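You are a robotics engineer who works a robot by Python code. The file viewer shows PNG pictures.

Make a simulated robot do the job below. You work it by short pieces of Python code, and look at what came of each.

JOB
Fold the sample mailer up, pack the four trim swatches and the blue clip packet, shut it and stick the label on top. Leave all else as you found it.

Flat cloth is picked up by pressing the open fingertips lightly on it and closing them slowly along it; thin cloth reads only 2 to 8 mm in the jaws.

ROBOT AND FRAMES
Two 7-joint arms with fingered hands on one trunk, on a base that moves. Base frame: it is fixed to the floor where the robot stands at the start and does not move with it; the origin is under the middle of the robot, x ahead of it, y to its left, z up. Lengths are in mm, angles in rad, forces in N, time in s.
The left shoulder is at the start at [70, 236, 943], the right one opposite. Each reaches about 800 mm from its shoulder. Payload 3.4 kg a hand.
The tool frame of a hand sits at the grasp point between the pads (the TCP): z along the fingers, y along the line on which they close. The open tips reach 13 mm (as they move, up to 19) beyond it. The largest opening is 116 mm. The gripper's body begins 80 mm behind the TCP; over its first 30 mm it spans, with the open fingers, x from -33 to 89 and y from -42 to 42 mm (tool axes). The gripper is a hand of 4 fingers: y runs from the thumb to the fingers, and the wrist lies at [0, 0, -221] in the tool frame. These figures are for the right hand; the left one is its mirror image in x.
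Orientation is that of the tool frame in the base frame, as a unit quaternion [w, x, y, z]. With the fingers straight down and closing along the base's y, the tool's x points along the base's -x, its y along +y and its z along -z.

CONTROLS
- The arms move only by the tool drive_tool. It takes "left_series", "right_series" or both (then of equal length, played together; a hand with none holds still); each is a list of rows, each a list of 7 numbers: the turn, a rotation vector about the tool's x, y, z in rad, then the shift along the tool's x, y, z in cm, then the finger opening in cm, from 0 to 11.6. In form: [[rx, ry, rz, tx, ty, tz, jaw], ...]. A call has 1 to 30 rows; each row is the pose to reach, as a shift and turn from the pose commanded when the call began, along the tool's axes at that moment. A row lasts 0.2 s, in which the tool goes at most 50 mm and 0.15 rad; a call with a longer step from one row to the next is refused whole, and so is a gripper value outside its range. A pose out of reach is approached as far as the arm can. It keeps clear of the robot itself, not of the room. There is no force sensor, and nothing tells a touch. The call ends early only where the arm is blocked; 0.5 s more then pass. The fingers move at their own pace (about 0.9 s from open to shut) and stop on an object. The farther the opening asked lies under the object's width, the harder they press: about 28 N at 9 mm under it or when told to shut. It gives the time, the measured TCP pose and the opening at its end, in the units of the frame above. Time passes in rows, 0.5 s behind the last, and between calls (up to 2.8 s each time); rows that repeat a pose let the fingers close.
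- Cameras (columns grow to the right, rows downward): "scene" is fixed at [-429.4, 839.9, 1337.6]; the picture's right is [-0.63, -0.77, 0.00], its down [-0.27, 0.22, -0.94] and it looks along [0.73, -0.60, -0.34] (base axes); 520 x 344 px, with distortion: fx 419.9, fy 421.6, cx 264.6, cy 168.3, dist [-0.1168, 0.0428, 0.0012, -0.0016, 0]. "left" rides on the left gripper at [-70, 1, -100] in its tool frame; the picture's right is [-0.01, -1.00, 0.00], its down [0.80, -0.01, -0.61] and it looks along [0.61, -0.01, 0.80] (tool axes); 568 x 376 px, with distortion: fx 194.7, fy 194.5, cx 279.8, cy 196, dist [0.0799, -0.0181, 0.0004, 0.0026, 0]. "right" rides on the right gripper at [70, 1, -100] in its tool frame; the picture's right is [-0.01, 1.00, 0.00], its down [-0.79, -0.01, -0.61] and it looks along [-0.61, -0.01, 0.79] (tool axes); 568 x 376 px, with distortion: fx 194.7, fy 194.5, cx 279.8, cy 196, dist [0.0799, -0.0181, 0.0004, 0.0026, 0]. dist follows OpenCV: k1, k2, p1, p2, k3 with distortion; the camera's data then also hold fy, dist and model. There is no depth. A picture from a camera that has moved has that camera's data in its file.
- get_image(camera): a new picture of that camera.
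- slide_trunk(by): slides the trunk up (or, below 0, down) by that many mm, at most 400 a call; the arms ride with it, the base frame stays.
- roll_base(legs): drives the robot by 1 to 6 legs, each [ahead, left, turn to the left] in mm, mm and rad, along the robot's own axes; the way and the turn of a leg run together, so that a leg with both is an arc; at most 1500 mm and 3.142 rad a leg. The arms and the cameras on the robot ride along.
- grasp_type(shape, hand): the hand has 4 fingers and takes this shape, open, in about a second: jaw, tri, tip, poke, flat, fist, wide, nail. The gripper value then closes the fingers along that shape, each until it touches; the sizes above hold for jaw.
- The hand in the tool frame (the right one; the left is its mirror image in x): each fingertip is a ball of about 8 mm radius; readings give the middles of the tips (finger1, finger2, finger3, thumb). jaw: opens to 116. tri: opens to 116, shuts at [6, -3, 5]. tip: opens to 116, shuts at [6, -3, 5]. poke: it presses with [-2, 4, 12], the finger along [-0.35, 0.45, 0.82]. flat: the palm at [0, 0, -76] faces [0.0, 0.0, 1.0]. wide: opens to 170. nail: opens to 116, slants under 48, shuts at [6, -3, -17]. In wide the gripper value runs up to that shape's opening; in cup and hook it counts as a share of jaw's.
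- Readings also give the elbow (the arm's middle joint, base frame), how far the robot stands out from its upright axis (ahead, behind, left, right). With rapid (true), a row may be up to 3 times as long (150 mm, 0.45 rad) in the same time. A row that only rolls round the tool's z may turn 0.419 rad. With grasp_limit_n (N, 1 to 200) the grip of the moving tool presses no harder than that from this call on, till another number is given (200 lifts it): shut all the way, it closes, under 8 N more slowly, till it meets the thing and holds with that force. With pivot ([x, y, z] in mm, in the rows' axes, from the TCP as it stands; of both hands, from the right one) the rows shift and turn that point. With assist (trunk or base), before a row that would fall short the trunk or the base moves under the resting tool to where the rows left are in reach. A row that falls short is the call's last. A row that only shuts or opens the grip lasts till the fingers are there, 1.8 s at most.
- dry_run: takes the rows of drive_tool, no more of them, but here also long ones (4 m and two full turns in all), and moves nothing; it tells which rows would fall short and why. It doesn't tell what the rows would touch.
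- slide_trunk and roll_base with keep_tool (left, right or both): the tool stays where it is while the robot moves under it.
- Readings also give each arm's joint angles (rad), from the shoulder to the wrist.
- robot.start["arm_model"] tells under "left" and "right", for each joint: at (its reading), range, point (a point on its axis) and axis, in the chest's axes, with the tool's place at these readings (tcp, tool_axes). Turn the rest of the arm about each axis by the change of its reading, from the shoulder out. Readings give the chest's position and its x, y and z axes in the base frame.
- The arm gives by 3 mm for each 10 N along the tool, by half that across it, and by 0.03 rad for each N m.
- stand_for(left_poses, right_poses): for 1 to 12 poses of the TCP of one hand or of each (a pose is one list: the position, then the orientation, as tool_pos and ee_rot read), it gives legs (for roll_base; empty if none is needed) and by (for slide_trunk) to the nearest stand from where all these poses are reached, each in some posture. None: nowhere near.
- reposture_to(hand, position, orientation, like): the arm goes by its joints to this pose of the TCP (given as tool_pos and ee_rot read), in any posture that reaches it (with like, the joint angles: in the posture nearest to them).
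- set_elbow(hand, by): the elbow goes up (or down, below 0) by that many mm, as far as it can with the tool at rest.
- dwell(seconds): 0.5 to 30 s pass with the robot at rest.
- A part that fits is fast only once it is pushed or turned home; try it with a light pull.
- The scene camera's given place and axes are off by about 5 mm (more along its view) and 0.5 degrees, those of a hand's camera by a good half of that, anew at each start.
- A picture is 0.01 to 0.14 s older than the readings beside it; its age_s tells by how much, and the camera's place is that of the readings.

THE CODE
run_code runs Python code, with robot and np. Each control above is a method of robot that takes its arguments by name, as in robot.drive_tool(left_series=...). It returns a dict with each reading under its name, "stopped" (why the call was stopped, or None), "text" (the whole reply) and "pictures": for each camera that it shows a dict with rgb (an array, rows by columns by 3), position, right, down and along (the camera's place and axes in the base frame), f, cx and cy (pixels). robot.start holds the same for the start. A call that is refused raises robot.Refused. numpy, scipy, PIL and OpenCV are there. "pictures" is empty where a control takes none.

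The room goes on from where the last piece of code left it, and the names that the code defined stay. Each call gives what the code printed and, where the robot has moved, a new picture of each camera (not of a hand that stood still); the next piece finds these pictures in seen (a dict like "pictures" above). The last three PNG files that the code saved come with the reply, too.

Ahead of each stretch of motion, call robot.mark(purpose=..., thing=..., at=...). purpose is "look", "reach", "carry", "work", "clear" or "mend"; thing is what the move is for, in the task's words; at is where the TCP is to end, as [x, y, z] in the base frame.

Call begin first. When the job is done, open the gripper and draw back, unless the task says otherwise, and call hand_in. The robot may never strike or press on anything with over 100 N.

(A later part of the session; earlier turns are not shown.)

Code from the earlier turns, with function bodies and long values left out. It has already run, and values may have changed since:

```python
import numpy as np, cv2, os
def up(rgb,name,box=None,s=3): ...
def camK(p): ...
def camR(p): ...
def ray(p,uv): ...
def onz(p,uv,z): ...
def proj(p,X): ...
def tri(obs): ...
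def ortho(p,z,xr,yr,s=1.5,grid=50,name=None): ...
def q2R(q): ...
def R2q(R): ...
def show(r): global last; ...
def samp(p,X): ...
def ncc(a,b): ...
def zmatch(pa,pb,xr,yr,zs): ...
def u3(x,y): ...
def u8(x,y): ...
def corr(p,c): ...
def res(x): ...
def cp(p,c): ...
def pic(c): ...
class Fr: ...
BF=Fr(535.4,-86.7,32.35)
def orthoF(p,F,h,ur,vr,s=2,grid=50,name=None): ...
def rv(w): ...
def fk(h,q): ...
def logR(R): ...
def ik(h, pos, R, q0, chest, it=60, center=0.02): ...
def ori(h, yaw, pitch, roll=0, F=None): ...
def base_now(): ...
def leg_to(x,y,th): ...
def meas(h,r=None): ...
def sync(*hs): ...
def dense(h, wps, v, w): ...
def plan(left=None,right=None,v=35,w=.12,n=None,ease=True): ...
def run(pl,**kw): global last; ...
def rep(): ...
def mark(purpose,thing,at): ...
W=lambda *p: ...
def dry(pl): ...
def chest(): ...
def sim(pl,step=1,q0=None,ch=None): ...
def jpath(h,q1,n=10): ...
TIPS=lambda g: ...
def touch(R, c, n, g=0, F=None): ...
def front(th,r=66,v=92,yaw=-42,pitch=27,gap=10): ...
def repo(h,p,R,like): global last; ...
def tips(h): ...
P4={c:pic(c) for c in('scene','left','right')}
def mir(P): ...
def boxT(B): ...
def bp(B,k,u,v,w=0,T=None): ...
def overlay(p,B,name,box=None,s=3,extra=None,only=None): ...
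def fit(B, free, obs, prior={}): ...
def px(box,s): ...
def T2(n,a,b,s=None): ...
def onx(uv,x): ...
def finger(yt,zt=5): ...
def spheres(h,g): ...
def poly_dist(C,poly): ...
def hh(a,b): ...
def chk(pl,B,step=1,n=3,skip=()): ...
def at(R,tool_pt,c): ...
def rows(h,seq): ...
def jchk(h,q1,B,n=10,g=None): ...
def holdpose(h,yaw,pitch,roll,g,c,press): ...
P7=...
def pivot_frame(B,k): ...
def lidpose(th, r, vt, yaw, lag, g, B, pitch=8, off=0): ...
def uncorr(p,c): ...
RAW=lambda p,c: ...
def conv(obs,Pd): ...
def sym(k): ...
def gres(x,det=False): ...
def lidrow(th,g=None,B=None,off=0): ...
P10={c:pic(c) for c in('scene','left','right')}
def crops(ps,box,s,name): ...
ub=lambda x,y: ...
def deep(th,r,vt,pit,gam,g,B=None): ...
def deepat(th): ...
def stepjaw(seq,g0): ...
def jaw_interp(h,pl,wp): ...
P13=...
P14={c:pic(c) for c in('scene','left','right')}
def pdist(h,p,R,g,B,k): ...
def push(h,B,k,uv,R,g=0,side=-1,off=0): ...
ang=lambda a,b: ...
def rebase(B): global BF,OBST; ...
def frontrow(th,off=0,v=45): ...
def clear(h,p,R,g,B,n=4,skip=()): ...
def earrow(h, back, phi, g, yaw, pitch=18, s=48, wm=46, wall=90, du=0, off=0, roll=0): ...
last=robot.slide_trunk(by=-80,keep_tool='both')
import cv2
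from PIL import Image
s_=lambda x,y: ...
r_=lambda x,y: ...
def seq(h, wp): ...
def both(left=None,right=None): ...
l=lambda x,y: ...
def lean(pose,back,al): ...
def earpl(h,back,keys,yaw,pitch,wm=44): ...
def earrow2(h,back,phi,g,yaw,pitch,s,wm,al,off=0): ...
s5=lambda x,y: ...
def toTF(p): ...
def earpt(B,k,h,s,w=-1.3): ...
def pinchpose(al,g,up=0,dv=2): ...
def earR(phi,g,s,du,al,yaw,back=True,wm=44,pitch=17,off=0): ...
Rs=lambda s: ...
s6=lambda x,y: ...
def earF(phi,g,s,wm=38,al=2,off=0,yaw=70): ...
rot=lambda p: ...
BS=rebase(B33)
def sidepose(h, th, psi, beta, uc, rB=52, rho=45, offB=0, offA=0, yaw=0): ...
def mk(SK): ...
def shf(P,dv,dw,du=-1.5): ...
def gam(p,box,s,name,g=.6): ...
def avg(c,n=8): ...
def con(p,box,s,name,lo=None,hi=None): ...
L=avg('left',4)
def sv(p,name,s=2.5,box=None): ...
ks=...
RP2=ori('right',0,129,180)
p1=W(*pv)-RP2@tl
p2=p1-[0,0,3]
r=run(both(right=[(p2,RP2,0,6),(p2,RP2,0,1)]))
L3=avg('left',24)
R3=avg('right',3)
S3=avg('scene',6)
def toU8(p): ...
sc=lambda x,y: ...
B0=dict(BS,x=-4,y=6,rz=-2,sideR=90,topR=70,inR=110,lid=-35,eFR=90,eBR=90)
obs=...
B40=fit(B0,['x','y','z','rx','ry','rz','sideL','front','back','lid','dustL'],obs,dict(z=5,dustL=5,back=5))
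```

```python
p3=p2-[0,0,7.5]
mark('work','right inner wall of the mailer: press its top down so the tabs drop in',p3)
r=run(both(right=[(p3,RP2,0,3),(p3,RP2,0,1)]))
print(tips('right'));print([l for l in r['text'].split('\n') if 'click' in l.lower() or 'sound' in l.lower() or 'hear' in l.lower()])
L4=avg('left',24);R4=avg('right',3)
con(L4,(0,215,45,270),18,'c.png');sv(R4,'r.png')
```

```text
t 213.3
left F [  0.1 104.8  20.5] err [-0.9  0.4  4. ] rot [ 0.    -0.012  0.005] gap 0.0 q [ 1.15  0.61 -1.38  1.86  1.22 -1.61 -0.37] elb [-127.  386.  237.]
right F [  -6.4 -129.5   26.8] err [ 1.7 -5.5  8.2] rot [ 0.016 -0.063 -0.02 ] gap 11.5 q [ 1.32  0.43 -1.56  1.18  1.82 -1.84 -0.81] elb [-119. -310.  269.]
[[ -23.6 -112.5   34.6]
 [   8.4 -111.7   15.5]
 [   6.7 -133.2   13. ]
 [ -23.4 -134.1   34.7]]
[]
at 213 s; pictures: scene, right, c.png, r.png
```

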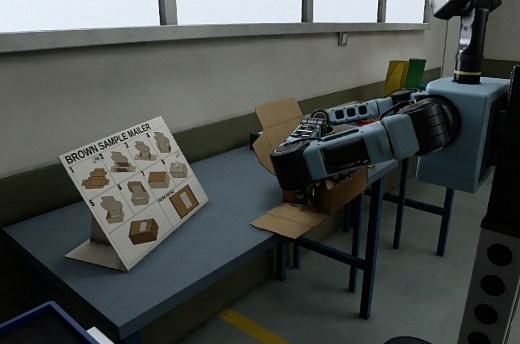

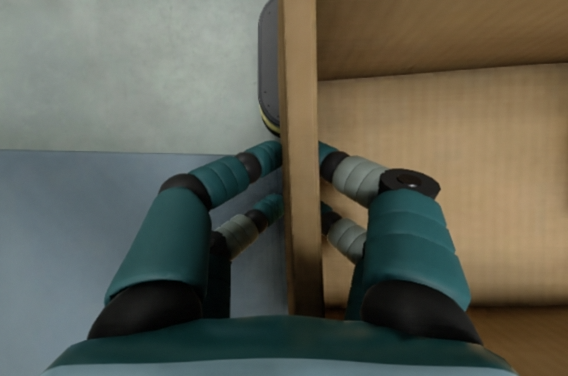

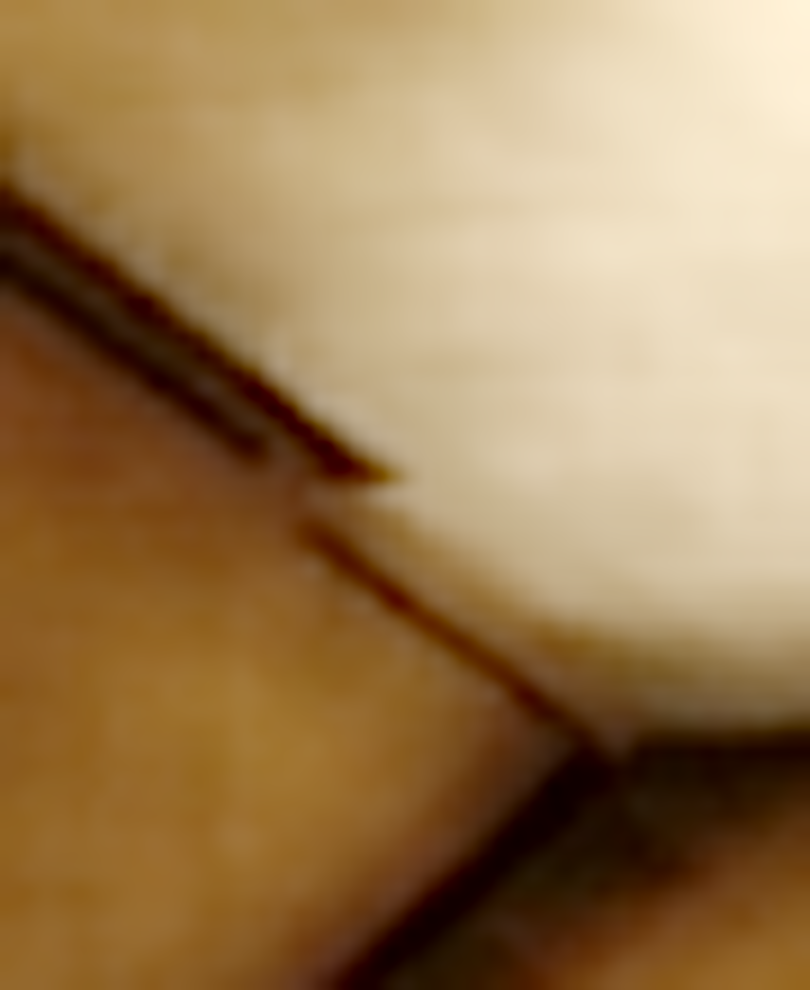

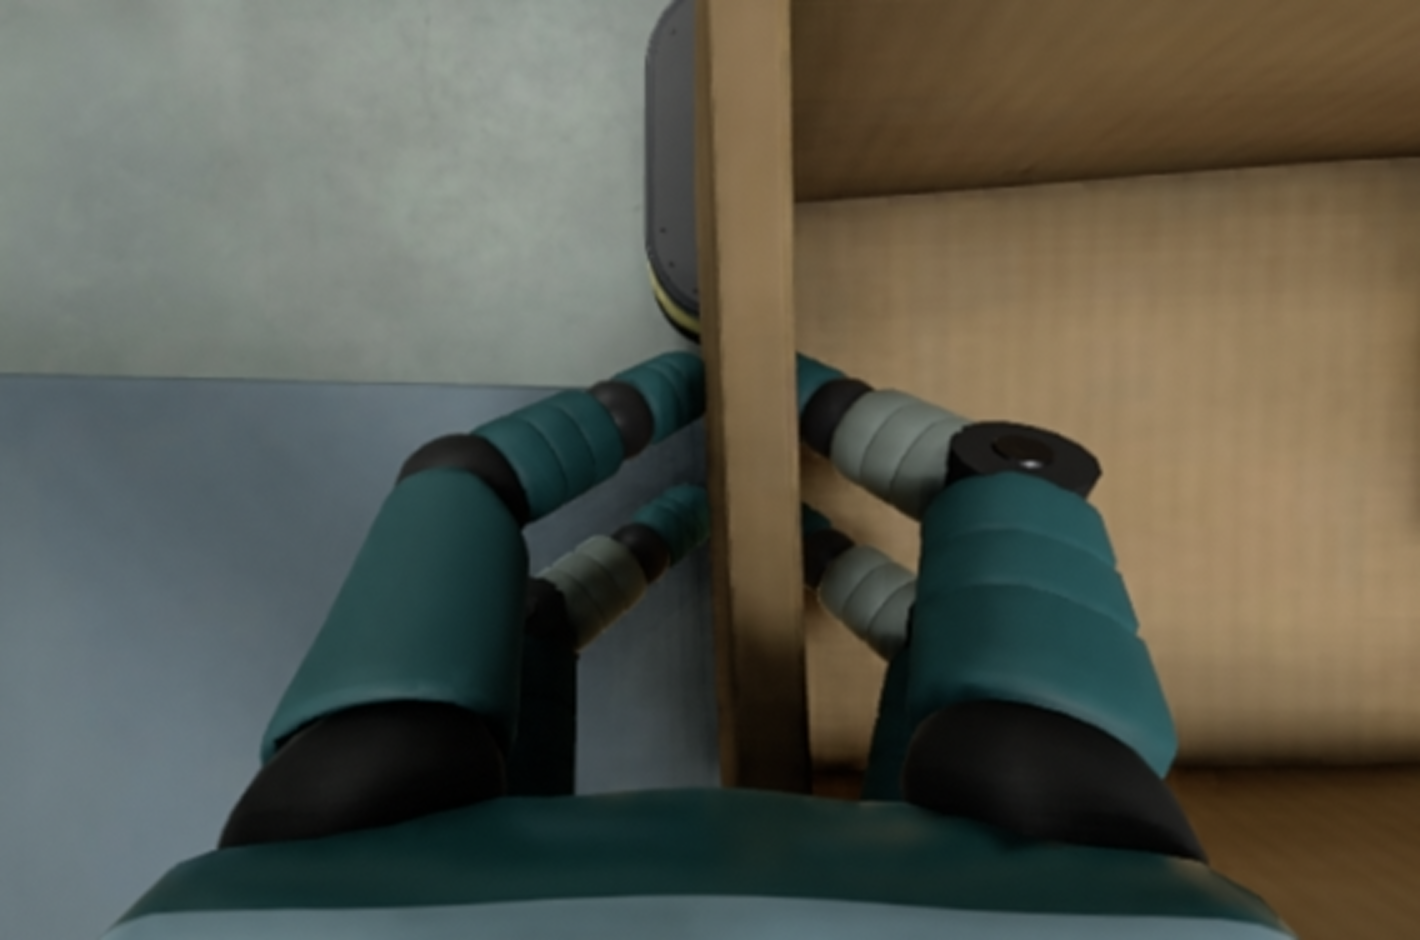

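```python
th=[]
for k in ks:
    v=globals()[k]
    if not isinstance(v,dict): continue
    its=[(k,v)] if 'rgb' in v else [(k+'.'+c,x) for c,x in v.items() if isinstance(x,dict) and 'rgb' in x]
    for n,x in its:
        if x['rgb'].shape[1]==568: th.append((n,x))
print(len(th))
def sheet(th,name,cols=5):
    ims=[]
    for n,x in th:
        a=cv2.resize(np.clip(x['rgb'],0,255).astype(np.uint8),(340,225));a=(255*(a/255.)**.75).astype(np.uint8);cv2.putText(a,n,(4,18),0,.6,(255,0,0),2);ims.append(a)
    while len(ims)%cols: ims.append(np.zeros_like(ims[0]))
    Image.fromarray(np.concatenate([np.concatenate(ims[i:i+cols],1) for i in range(0,len(ims),cols)],0)).save(name)
sheet(th[:25],'a.png');sheet(th[25:50],'b.png')
if len(th)>50: sheet(th[50:],'c.png')
```

```text
66
at 213 s; pictures: a.png, b.png, c.png
```

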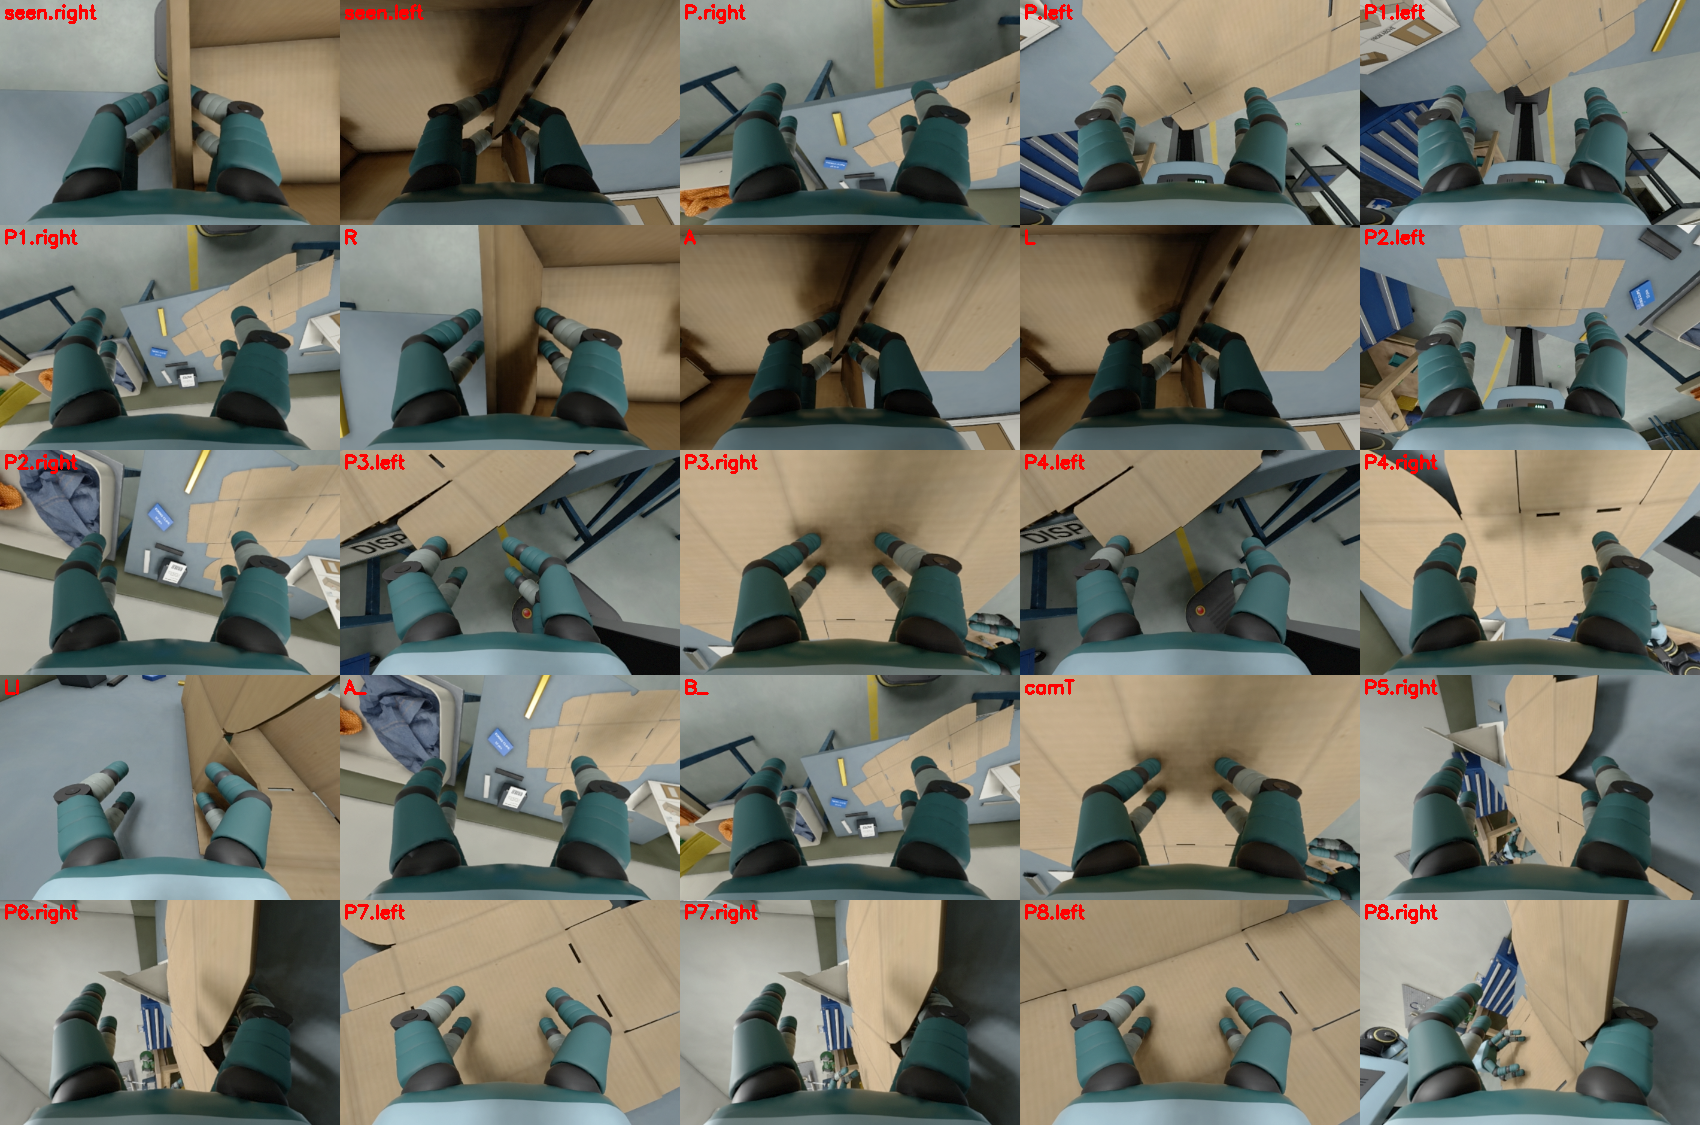

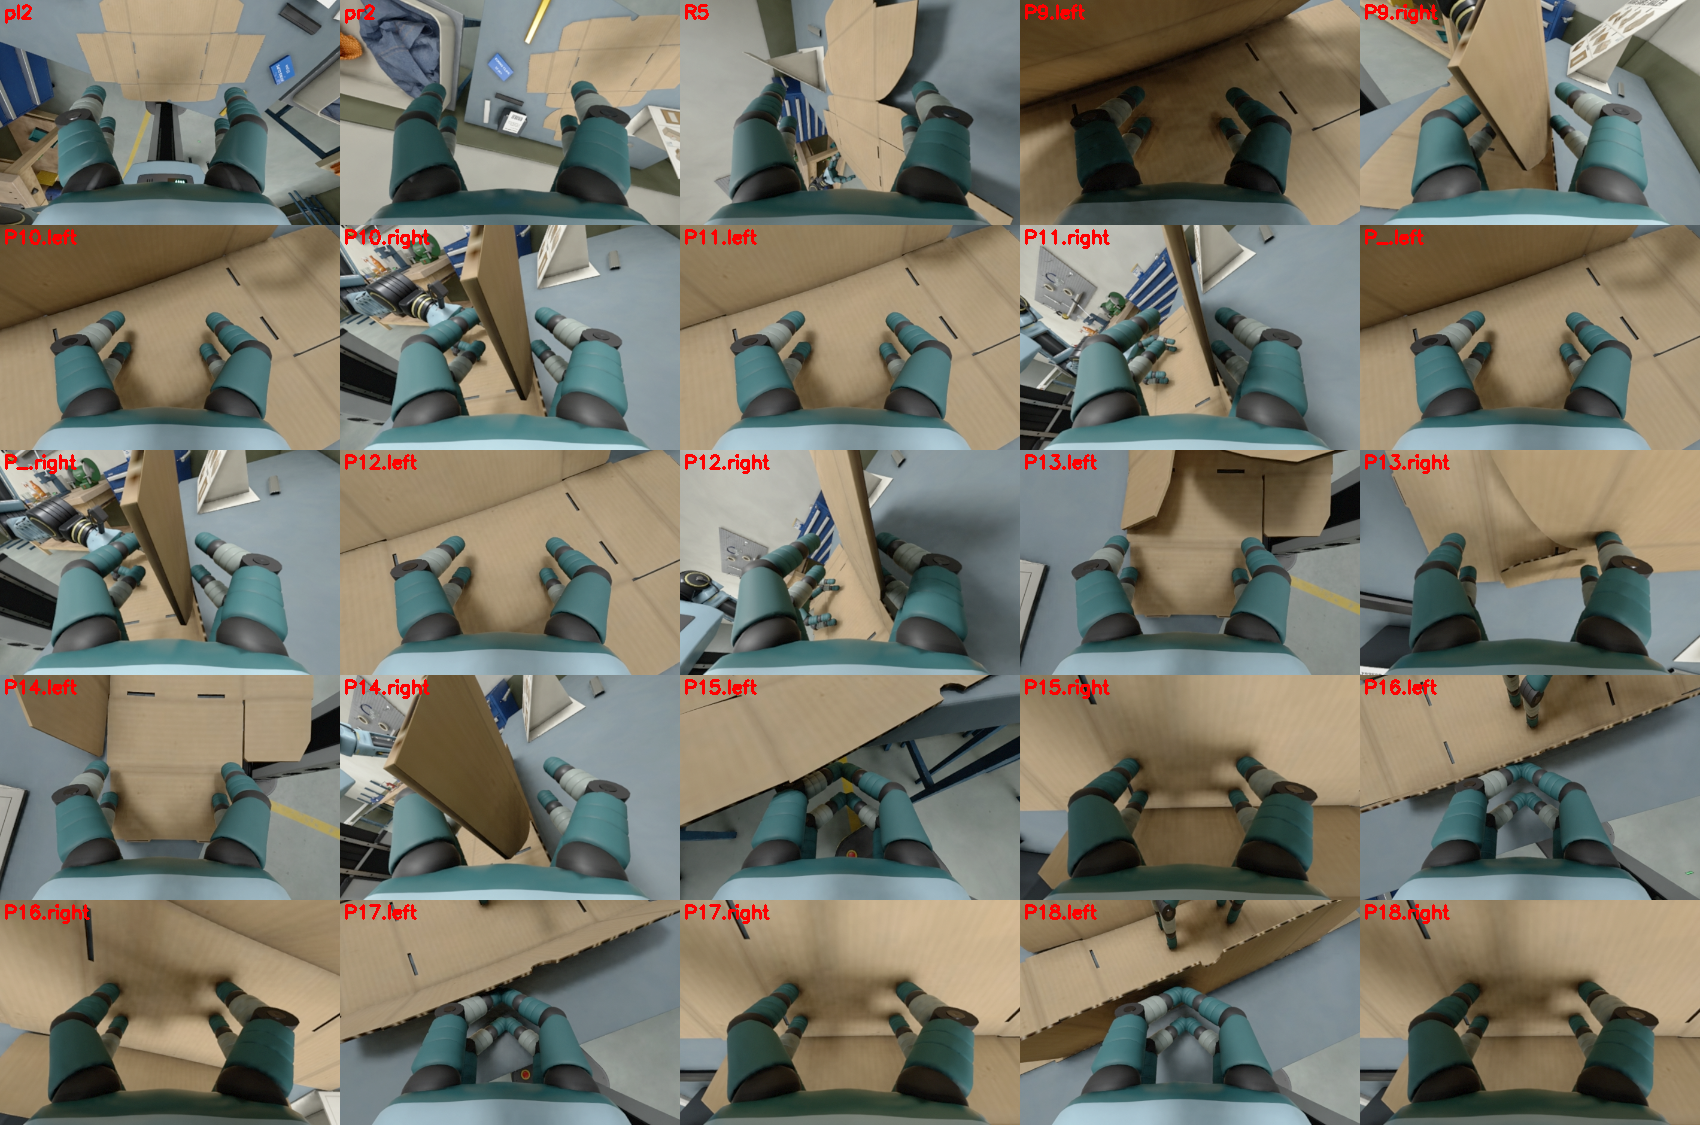

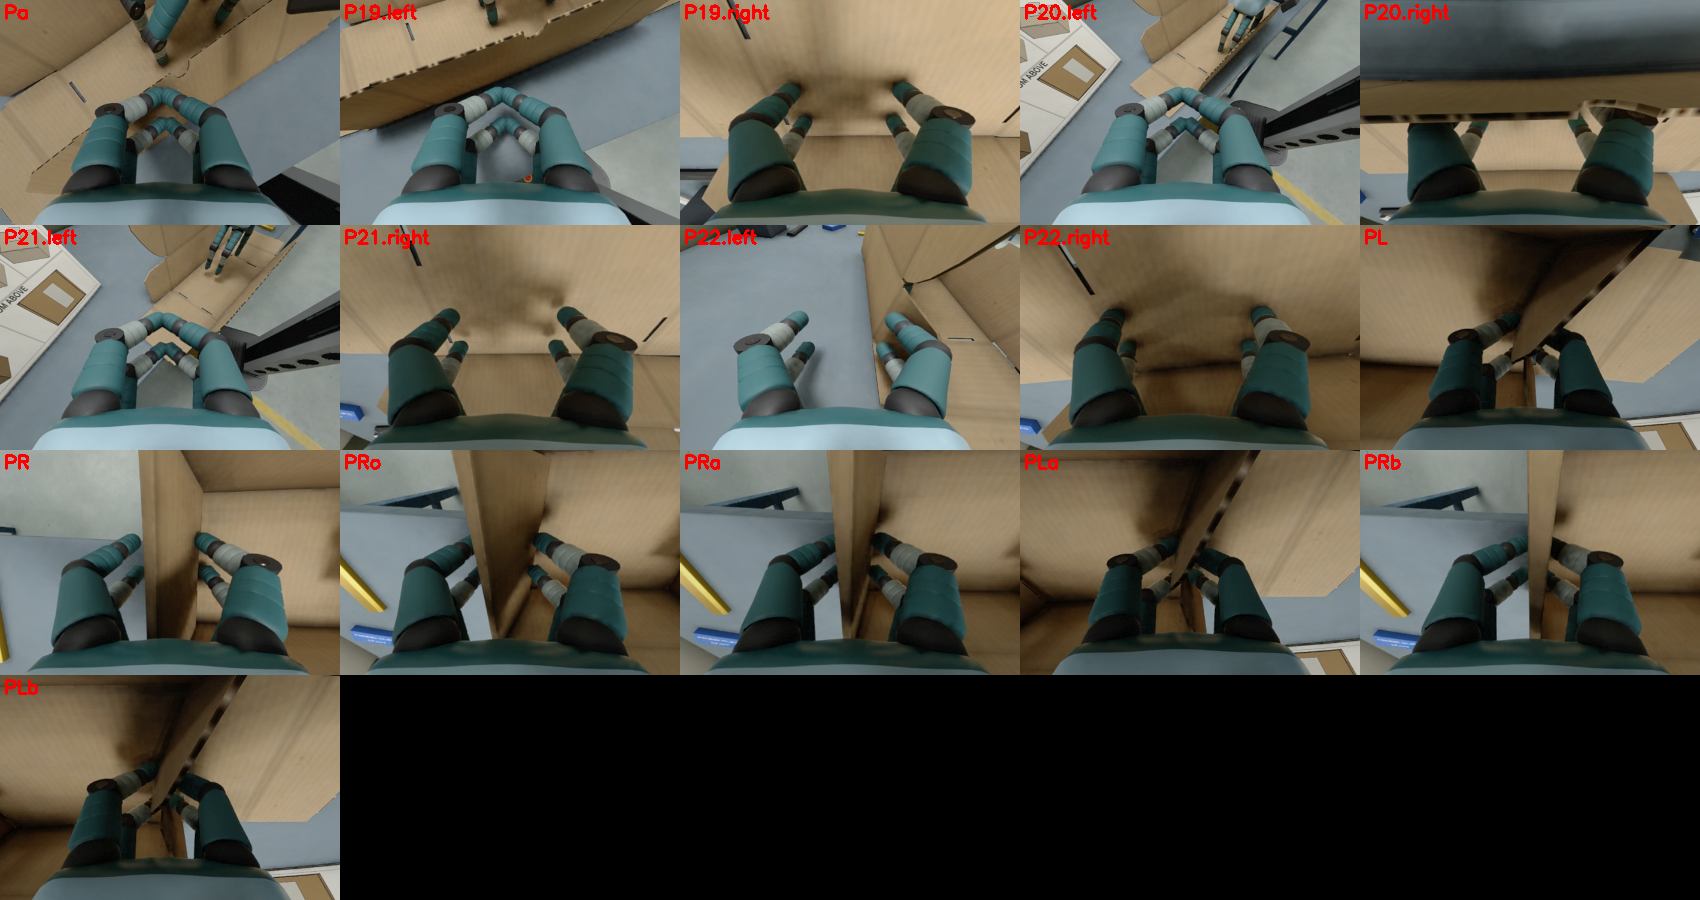

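```python
def rect(p,c,e,half=(95,25),z=803.5,s=8):
    e=np.array(e,float);e[2]=0;e/=np.linalg.norm(e);n=np.array([-e[1],e[0],0])
    a,b=np.meshgrid(np.arange(-half[0]*s,half[0]*s)/s,np.arange(-half[1]*s,half[1]*s)/s)
    X=np.array([c[0],c[1],z])+a[...,None]*e+b[...,None]*n
    uv=proj(p,X.reshape(-1,3)).reshape(*a.shape,2).astype(np.float32)
    im=cv2.remap(p['rgb'].astype(np.float32),uv[...,0],uv[...,1],cv2.INTER_CUBIC)
    im=np.clip(im,0,255).astype(np.uint8)
    for k in range(-half[1],half[1],5): cv2.line(im,(0,(k+half[1])*s),(14 if k%10 else 28,(k+half[1])*s),(255,0,0),1)
    for k in range(-90,91,10): cv2.line(im,((k+half[0])*s,0),((k+half[0])*s,14),(255,0,0),1)
    return im
k=568/340
out=[]
for p,a,b in [(P14['left'],(141,18),(211,21)),(P4['right'],(188,64),(249,59)),(P7['left'],(235,53),(265,106)),(P10['left'],(232,51),(268,103))]:
    A1=onz(p,np.array(a)*k,803.5);B1=onz(p,np.array(b)*k,803.5);print(np.linalg.norm(A1-B1))
    out.append(rect(p,(A1+B1)/2,B1-A1,half=(95,18)))
Image.fromarray(np.concatenate(out,0)).save('a.png')
```

```text
87.24000867861962
101.21259636417324
105.32292373041334
87.78229383493867
at 213 s; pictures: a.png
```

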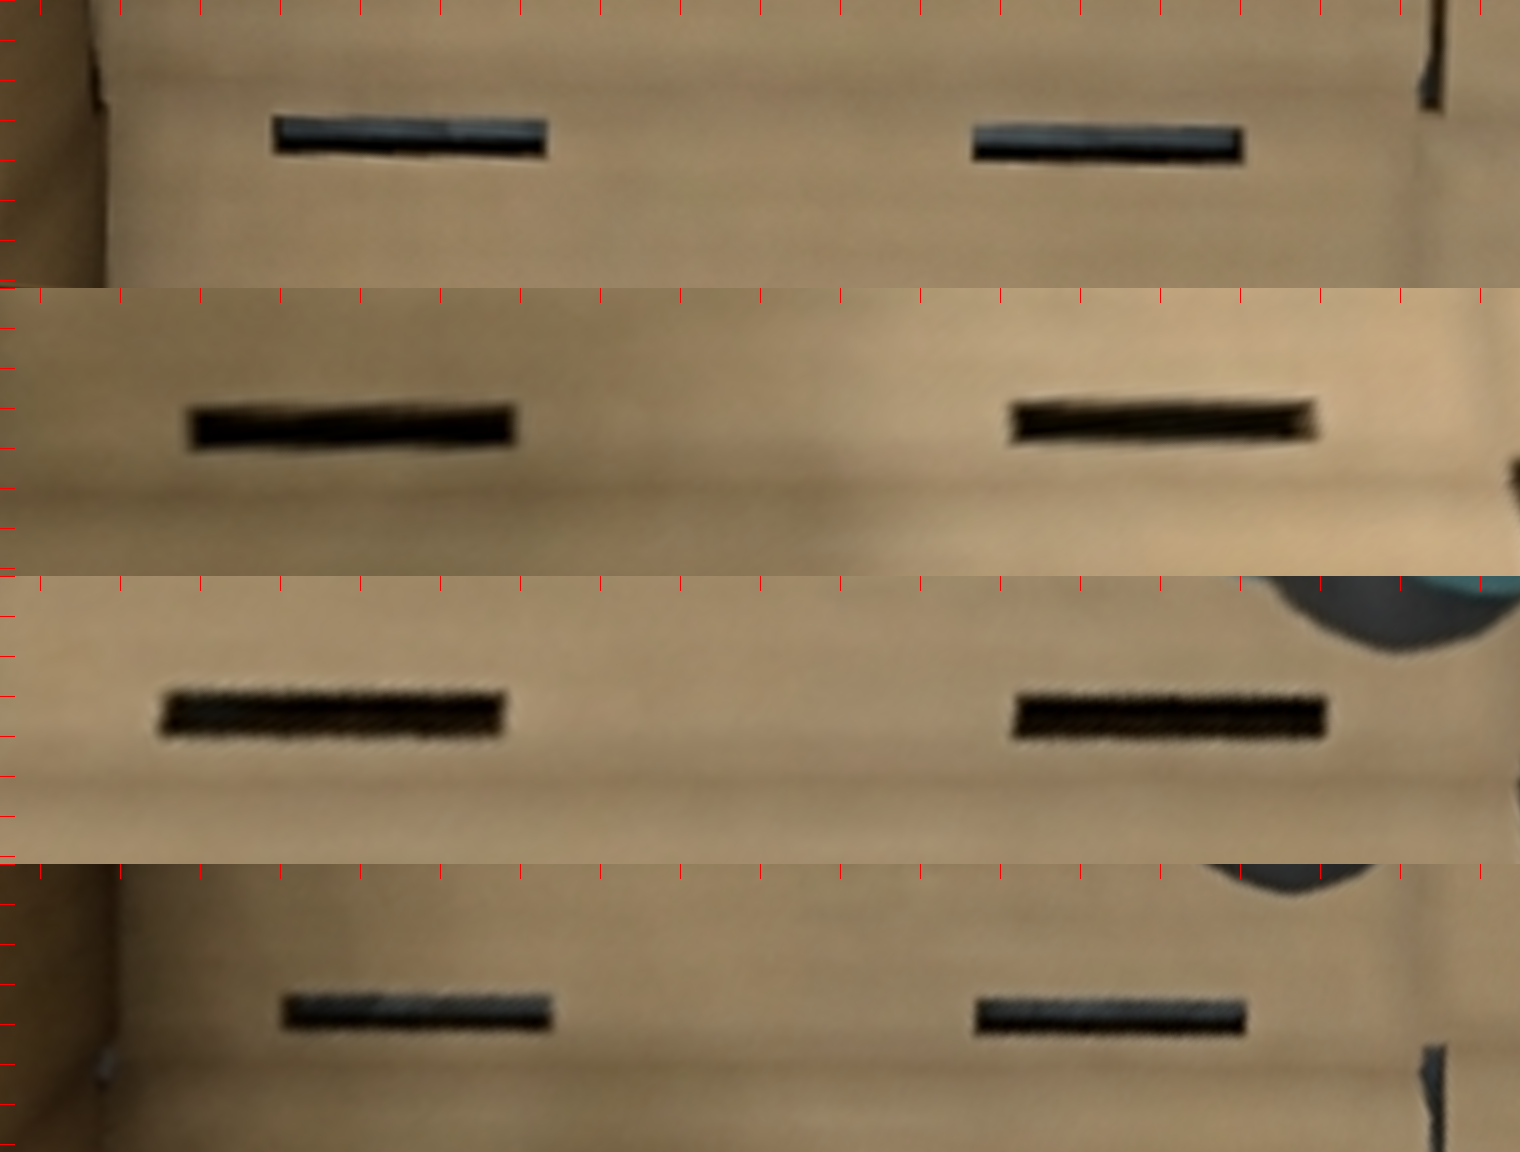

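```python
mark('work','right inner wall of the mailer: ease the squeeze while pressing the top',p3)
r=run(both(right=[(p3+[0,0,1],RP2,28,1),(p3+[0,0,1],RP2,28,4)]))
print(tips('right'));print([l for l in r['text'].split('\n') if 'click' in l.lower() or 'sound' in l.lower() or 'hear' in l.lower()])
L5=avg('left',24);R5=avg('right',3)
con(L5,(0,215,45,270),18,'c.png');sv(R5,'r.png')
```

```text
t 215.6
left F [ -1.2 105.9  18.4] err [-2.2  1.4  1.9] rot [ 0.002 -0.014  0.005] gap 0.0 q [ 1.15  0.61 -1.38  1.87  1.22 -1.61 -0.36] elb [-127.  386.  237.]
right F [  -4.9 -126.2   26.5] err [ 3.1 -2.2  6.9] rot [ 0.027 -0.05  -0.027] gap 27.3 q [ 1.31  0.42 -1.56  1.16  1.84 -1.85 -0.82] elb [-119. -308.  263.]
[[ -22.5 -102.6   34.5]
 [   7.5 -104.4   11.2]
 [   7.  -147.1   10.4]
 [ -23.3 -148.    33.1]]
[]
at 216 s; pictures: scene, right, c.png, r.png
```

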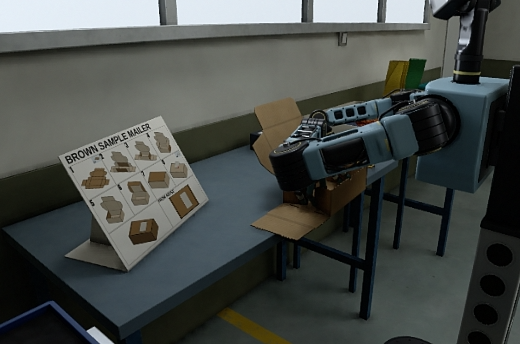

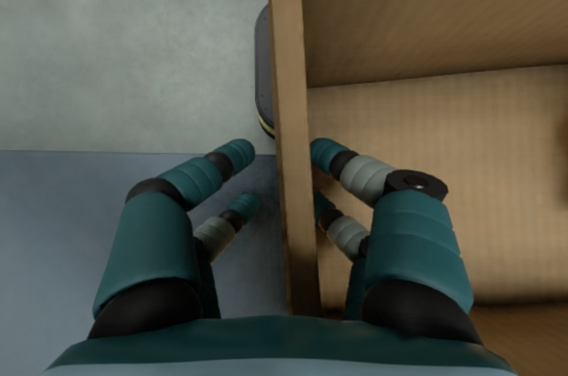

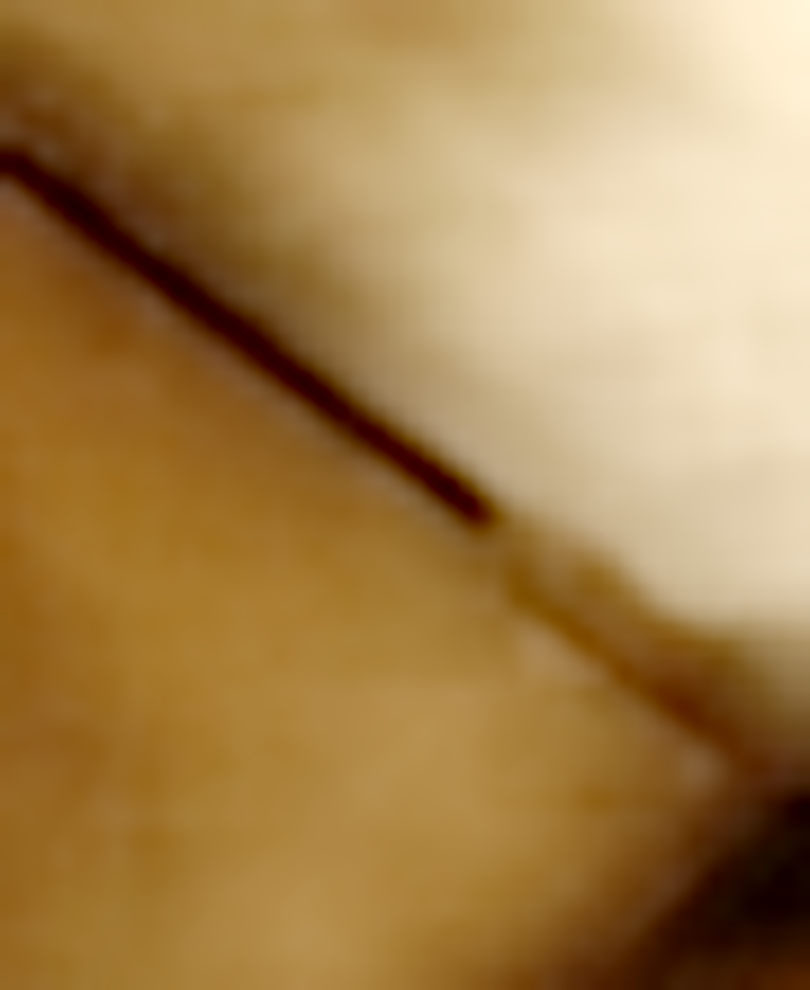

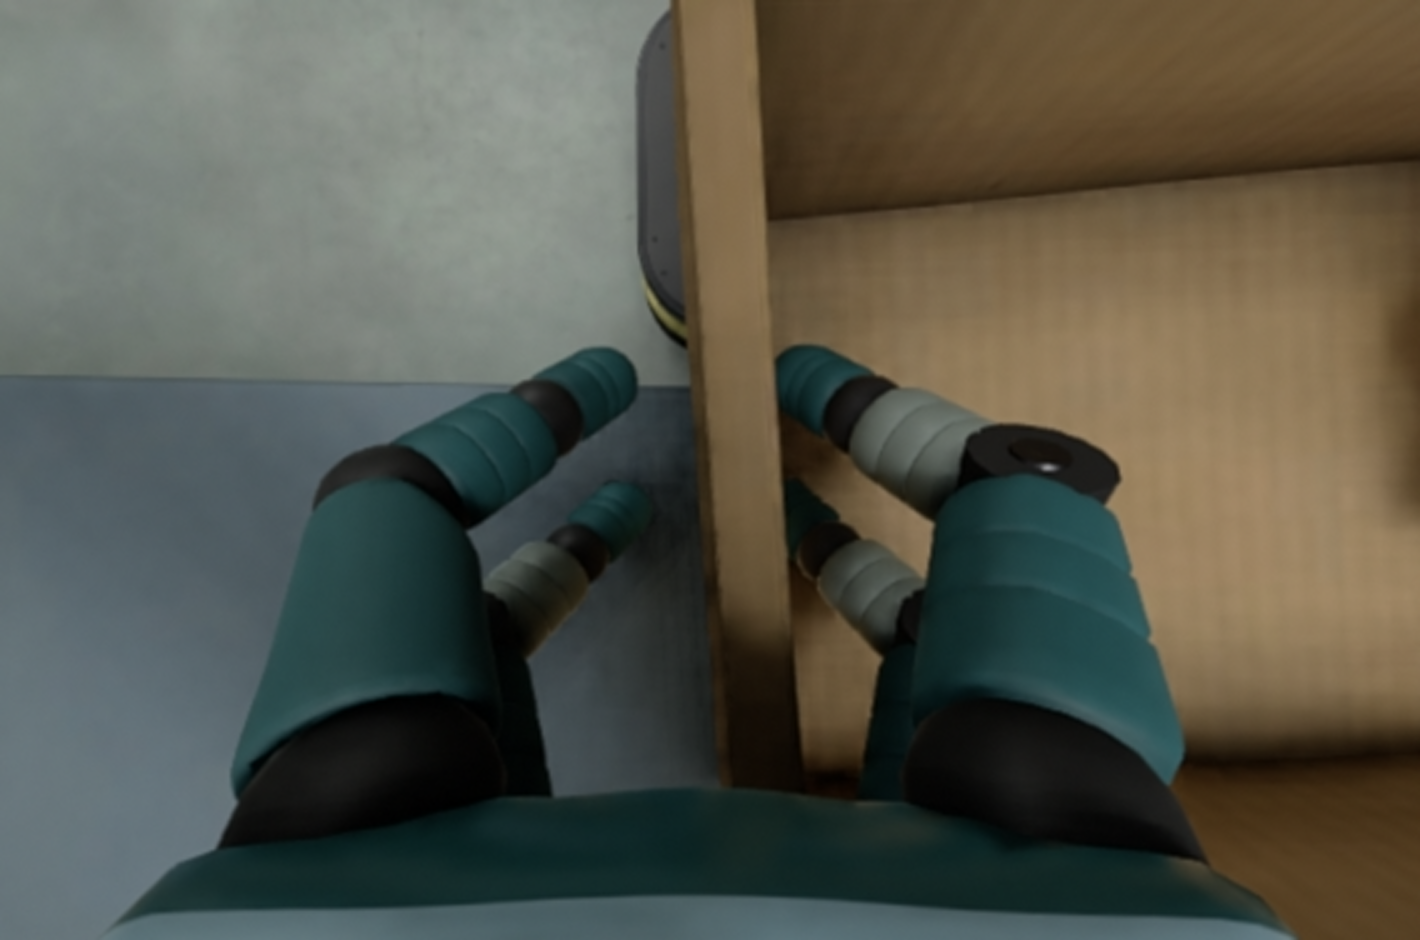

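```python
L5=avg('left',60)
a=con(L5,(0,212,50,272),14,None);b=con(L4,(0,212,50,272),14,None)
Image.fromarray(np.concatenate([a,b],1)).save('c.png')
# flat tab, earlier pictures
p=P14['left'];con(p,(190,255,380,295),8,'a.png')
con(L,(0,212,60,272),14,'b.png')
```

```text
at 216 s; pictures: c.png, a.png, b.png
```

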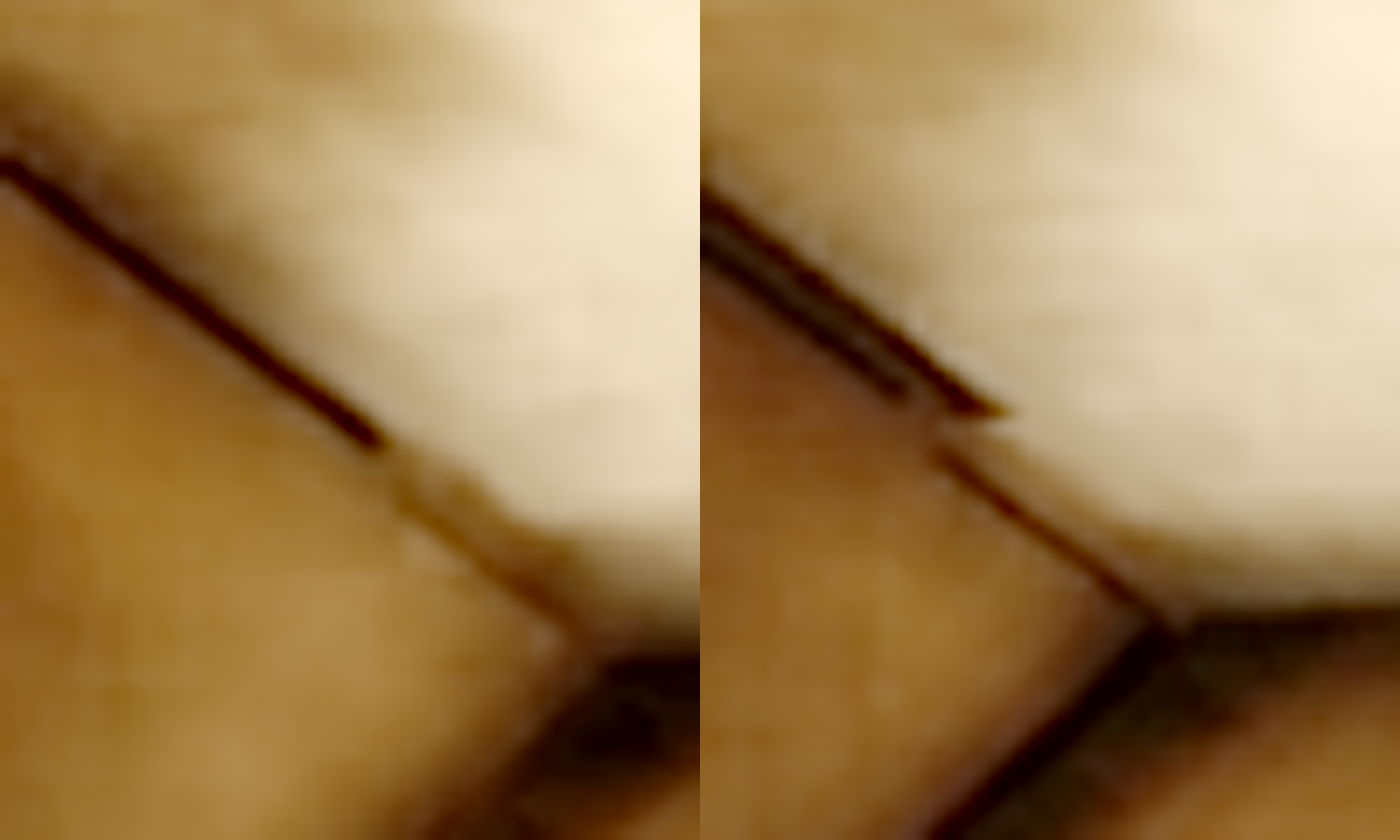

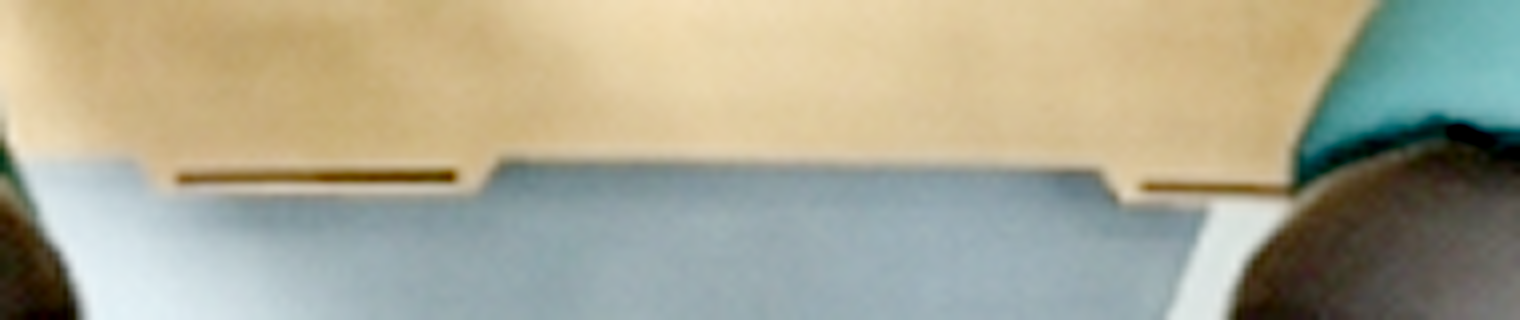

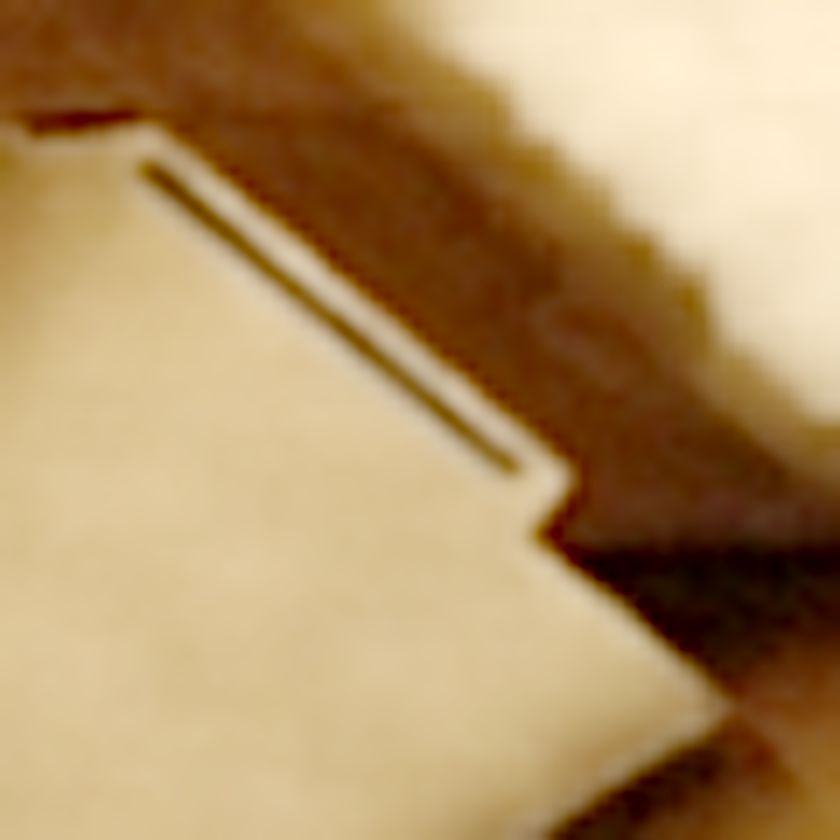

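```python
p=P14['left']
A1=onz(p,np.array((141,18))*k,803.5);B1=onz(p,np.array((211,21))*k,803.5);e=(B1-A1);e/=np.linalg.norm(e);n=np.array([-e[1],e[0],0])
c=(A1+B1)/2
sg=np.sign((onz(p,(284,276),803.5)-c)@n);print(sg,(onz(p,(284,276),803.5)-c)@n)
out=[rect(p,c+n*sg*d,e,half=(95,15)) for d in (0,93,178)]
p=P13['left']
Image.fromarray(np.concatenate(out,0)).save('a.png')
# present left panel
def rectB(p,B,panel,u0,u1,v0,v1,s=10):
    T=boxT(B);Rk,tk=T[panel];a,b=np.meshgrid(np.arange(u0*s,u1*s)/s,np.arange(v0*s,v1*s)/s)
    X=np.stack([a,b,0*a],-1).reshape(-1,3)@Rk.T+tk
    uv=proj(p,BF.w(X)).reshape(*a.shape,2).astype(np.float32)
    im=cv2.remap(p['rgb'].astype(np.float32),uv[...,0],uv[...,1],cv2.INTER_CUBIC);im=np.clip(im*1.3,0,255).astype(np.uint8)
    for k in range(v0,v1): 
        if k%5==0: cv2.line(im,(0,(k-v0)*s),(14 if k%10 else 28,(k-v0)*s),(255,0,0),1)
    for k in range(u0,u1):
        if k%10==0: cv2.line(im,((k-u0)*s,0),((k-u0)*s,14),(255,0,0),1)
    return im
Image.fromarray(rectB(L,dict(BS,x=-4,y=2.5,rz=-2),'inL',10,90,280,315,14)).save('b.png')
```

```text
-1.0 -180.9781038782877
at 216 s; pictures: a.png, b.png
```

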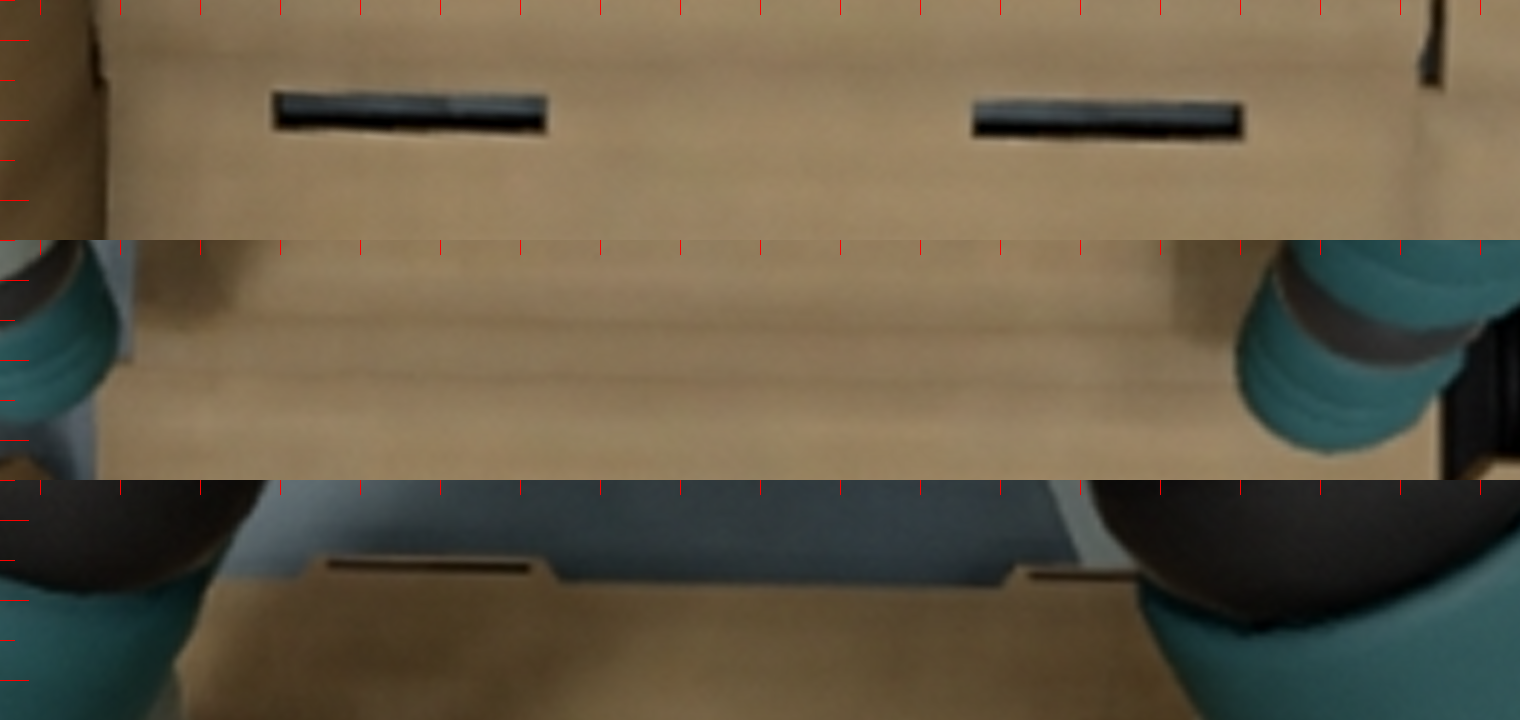

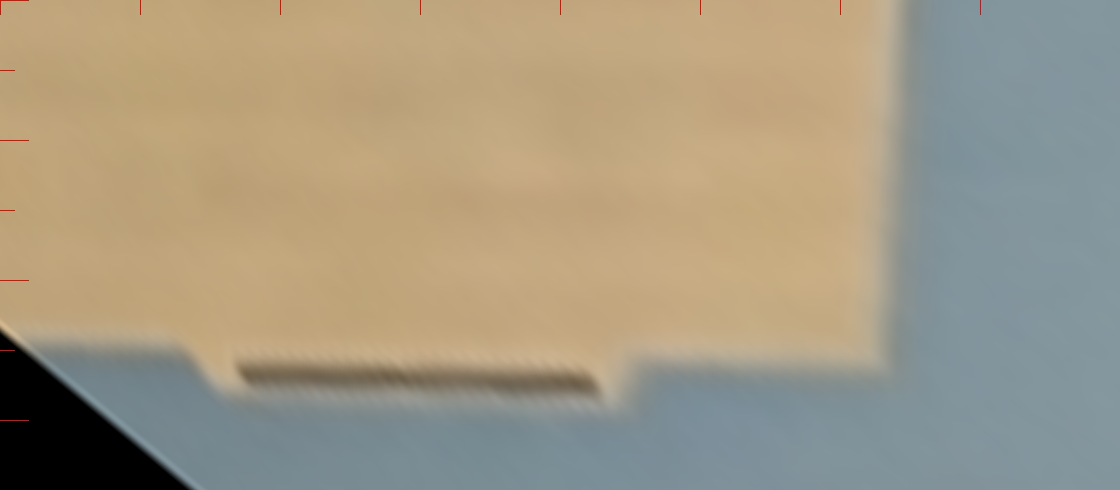

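```python
q=lambda x,y:np.array([(x+.5)/14-.5,(y+.5)/14-.5+212])
Bc=dict(B40,z=2.3,rx=0,ry=0)
X0=BF.l(onz(L4,q(314,412),803.5));print('slot corner',X0)
Xc=BF.l(onz(L4,q(690,612),803.5));print('crease',Xc)
from scipy.optimize import least_squares
rz=np.radians(0.5);U=np.array([np.cos(rz),np.sin(rz),0]);V=np.array([-U[1],U[0],0])
for nm,du,px in [('line end',56.4-60.6,q(214,397)),('corner',77.1-60.6,q(468,632)),('tab root',59.5-60.6,q(232,452))]:
    s=least_squares(lambda x:proj(L4,BF.w(X0+du*U-x[0]*V+[0,0,x[1]]))[0]-px,[0,0]);print(nm,'d,h',s.x.round(2))
for nm,du,px in [('line end',56.4-80.7,q(385,450)),('corner',77.1-80.7,q(600,650))]:
    Xc=BF.l(onz(L5,q(680,657),803.5))
    s=least_squares(lambda x:proj(L5,BF.w(Xc+du*U-x[0]*V+[0,0,x[1]]))[0]-px,[0,0]);print('now',nm,'d,h',s.x.round(2))
```

```text
slot corner [  64.71459862 -121.4151763     1.5       ]
crease [  86.06253666 -113.82206633    1.5       ]
line end d,h [0.33 2.24]
corner d,h [-1.21  4.68]
tab root d,h [0.   3.99]
now line end d,h [-1.11  1.51]
now corner d,h [0.95 1.84]
at 216 s; pictures: none, as the robot has not moved
```

```python
RP3=ori('right',0,132,180)
p4=p3+[0,0,1]
mark('work','right inner wall of the mailer: squeeze it out while pressing the top',p4)
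r=run(both(right=[(p4,RP3,28,2),(p4,RP3,0,5)]),grasp_limit_n=22)
print(tips('right'));print([l for l in r['text'].split('\n') if 'click' in l.lower() or 'sound' in l.lower() or 'hear' in l.lower()])
L6=avg('left',30);R6=avg('right',3)
con(L6,(0,212,50,272),14,'c.png');sv(R6,'r.png')
```

```text
t 218.4
left F [ -1.5 106.4  18.2] err [-2.5  2.   1.7] rot [ 0.001 -0.01   0.005] gap 0.0 q [ 1.15  0.62 -1.38  1.87  1.22 -1.61 -0.36] elb [-127.  386.  237.]
right F [  -5.7 -127.1   24.8] err [ 2.3 -3.1  5.2] rot [ 0.019 -0.033 -0.023] gap 7.3 q [ 1.3   0.37 -1.56  1.05  1.86 -1.9  -0.87] elb [-115. -296.  260.]
[[ -22.8 -113.3   34.9]
 [   8.5 -113.    10.8]
 [   7.  -130.6   11.2]
 [ -23.1 -132.5   34.8]]
[]
at 218 s; pictures: scene, right, c.png, r.png
```

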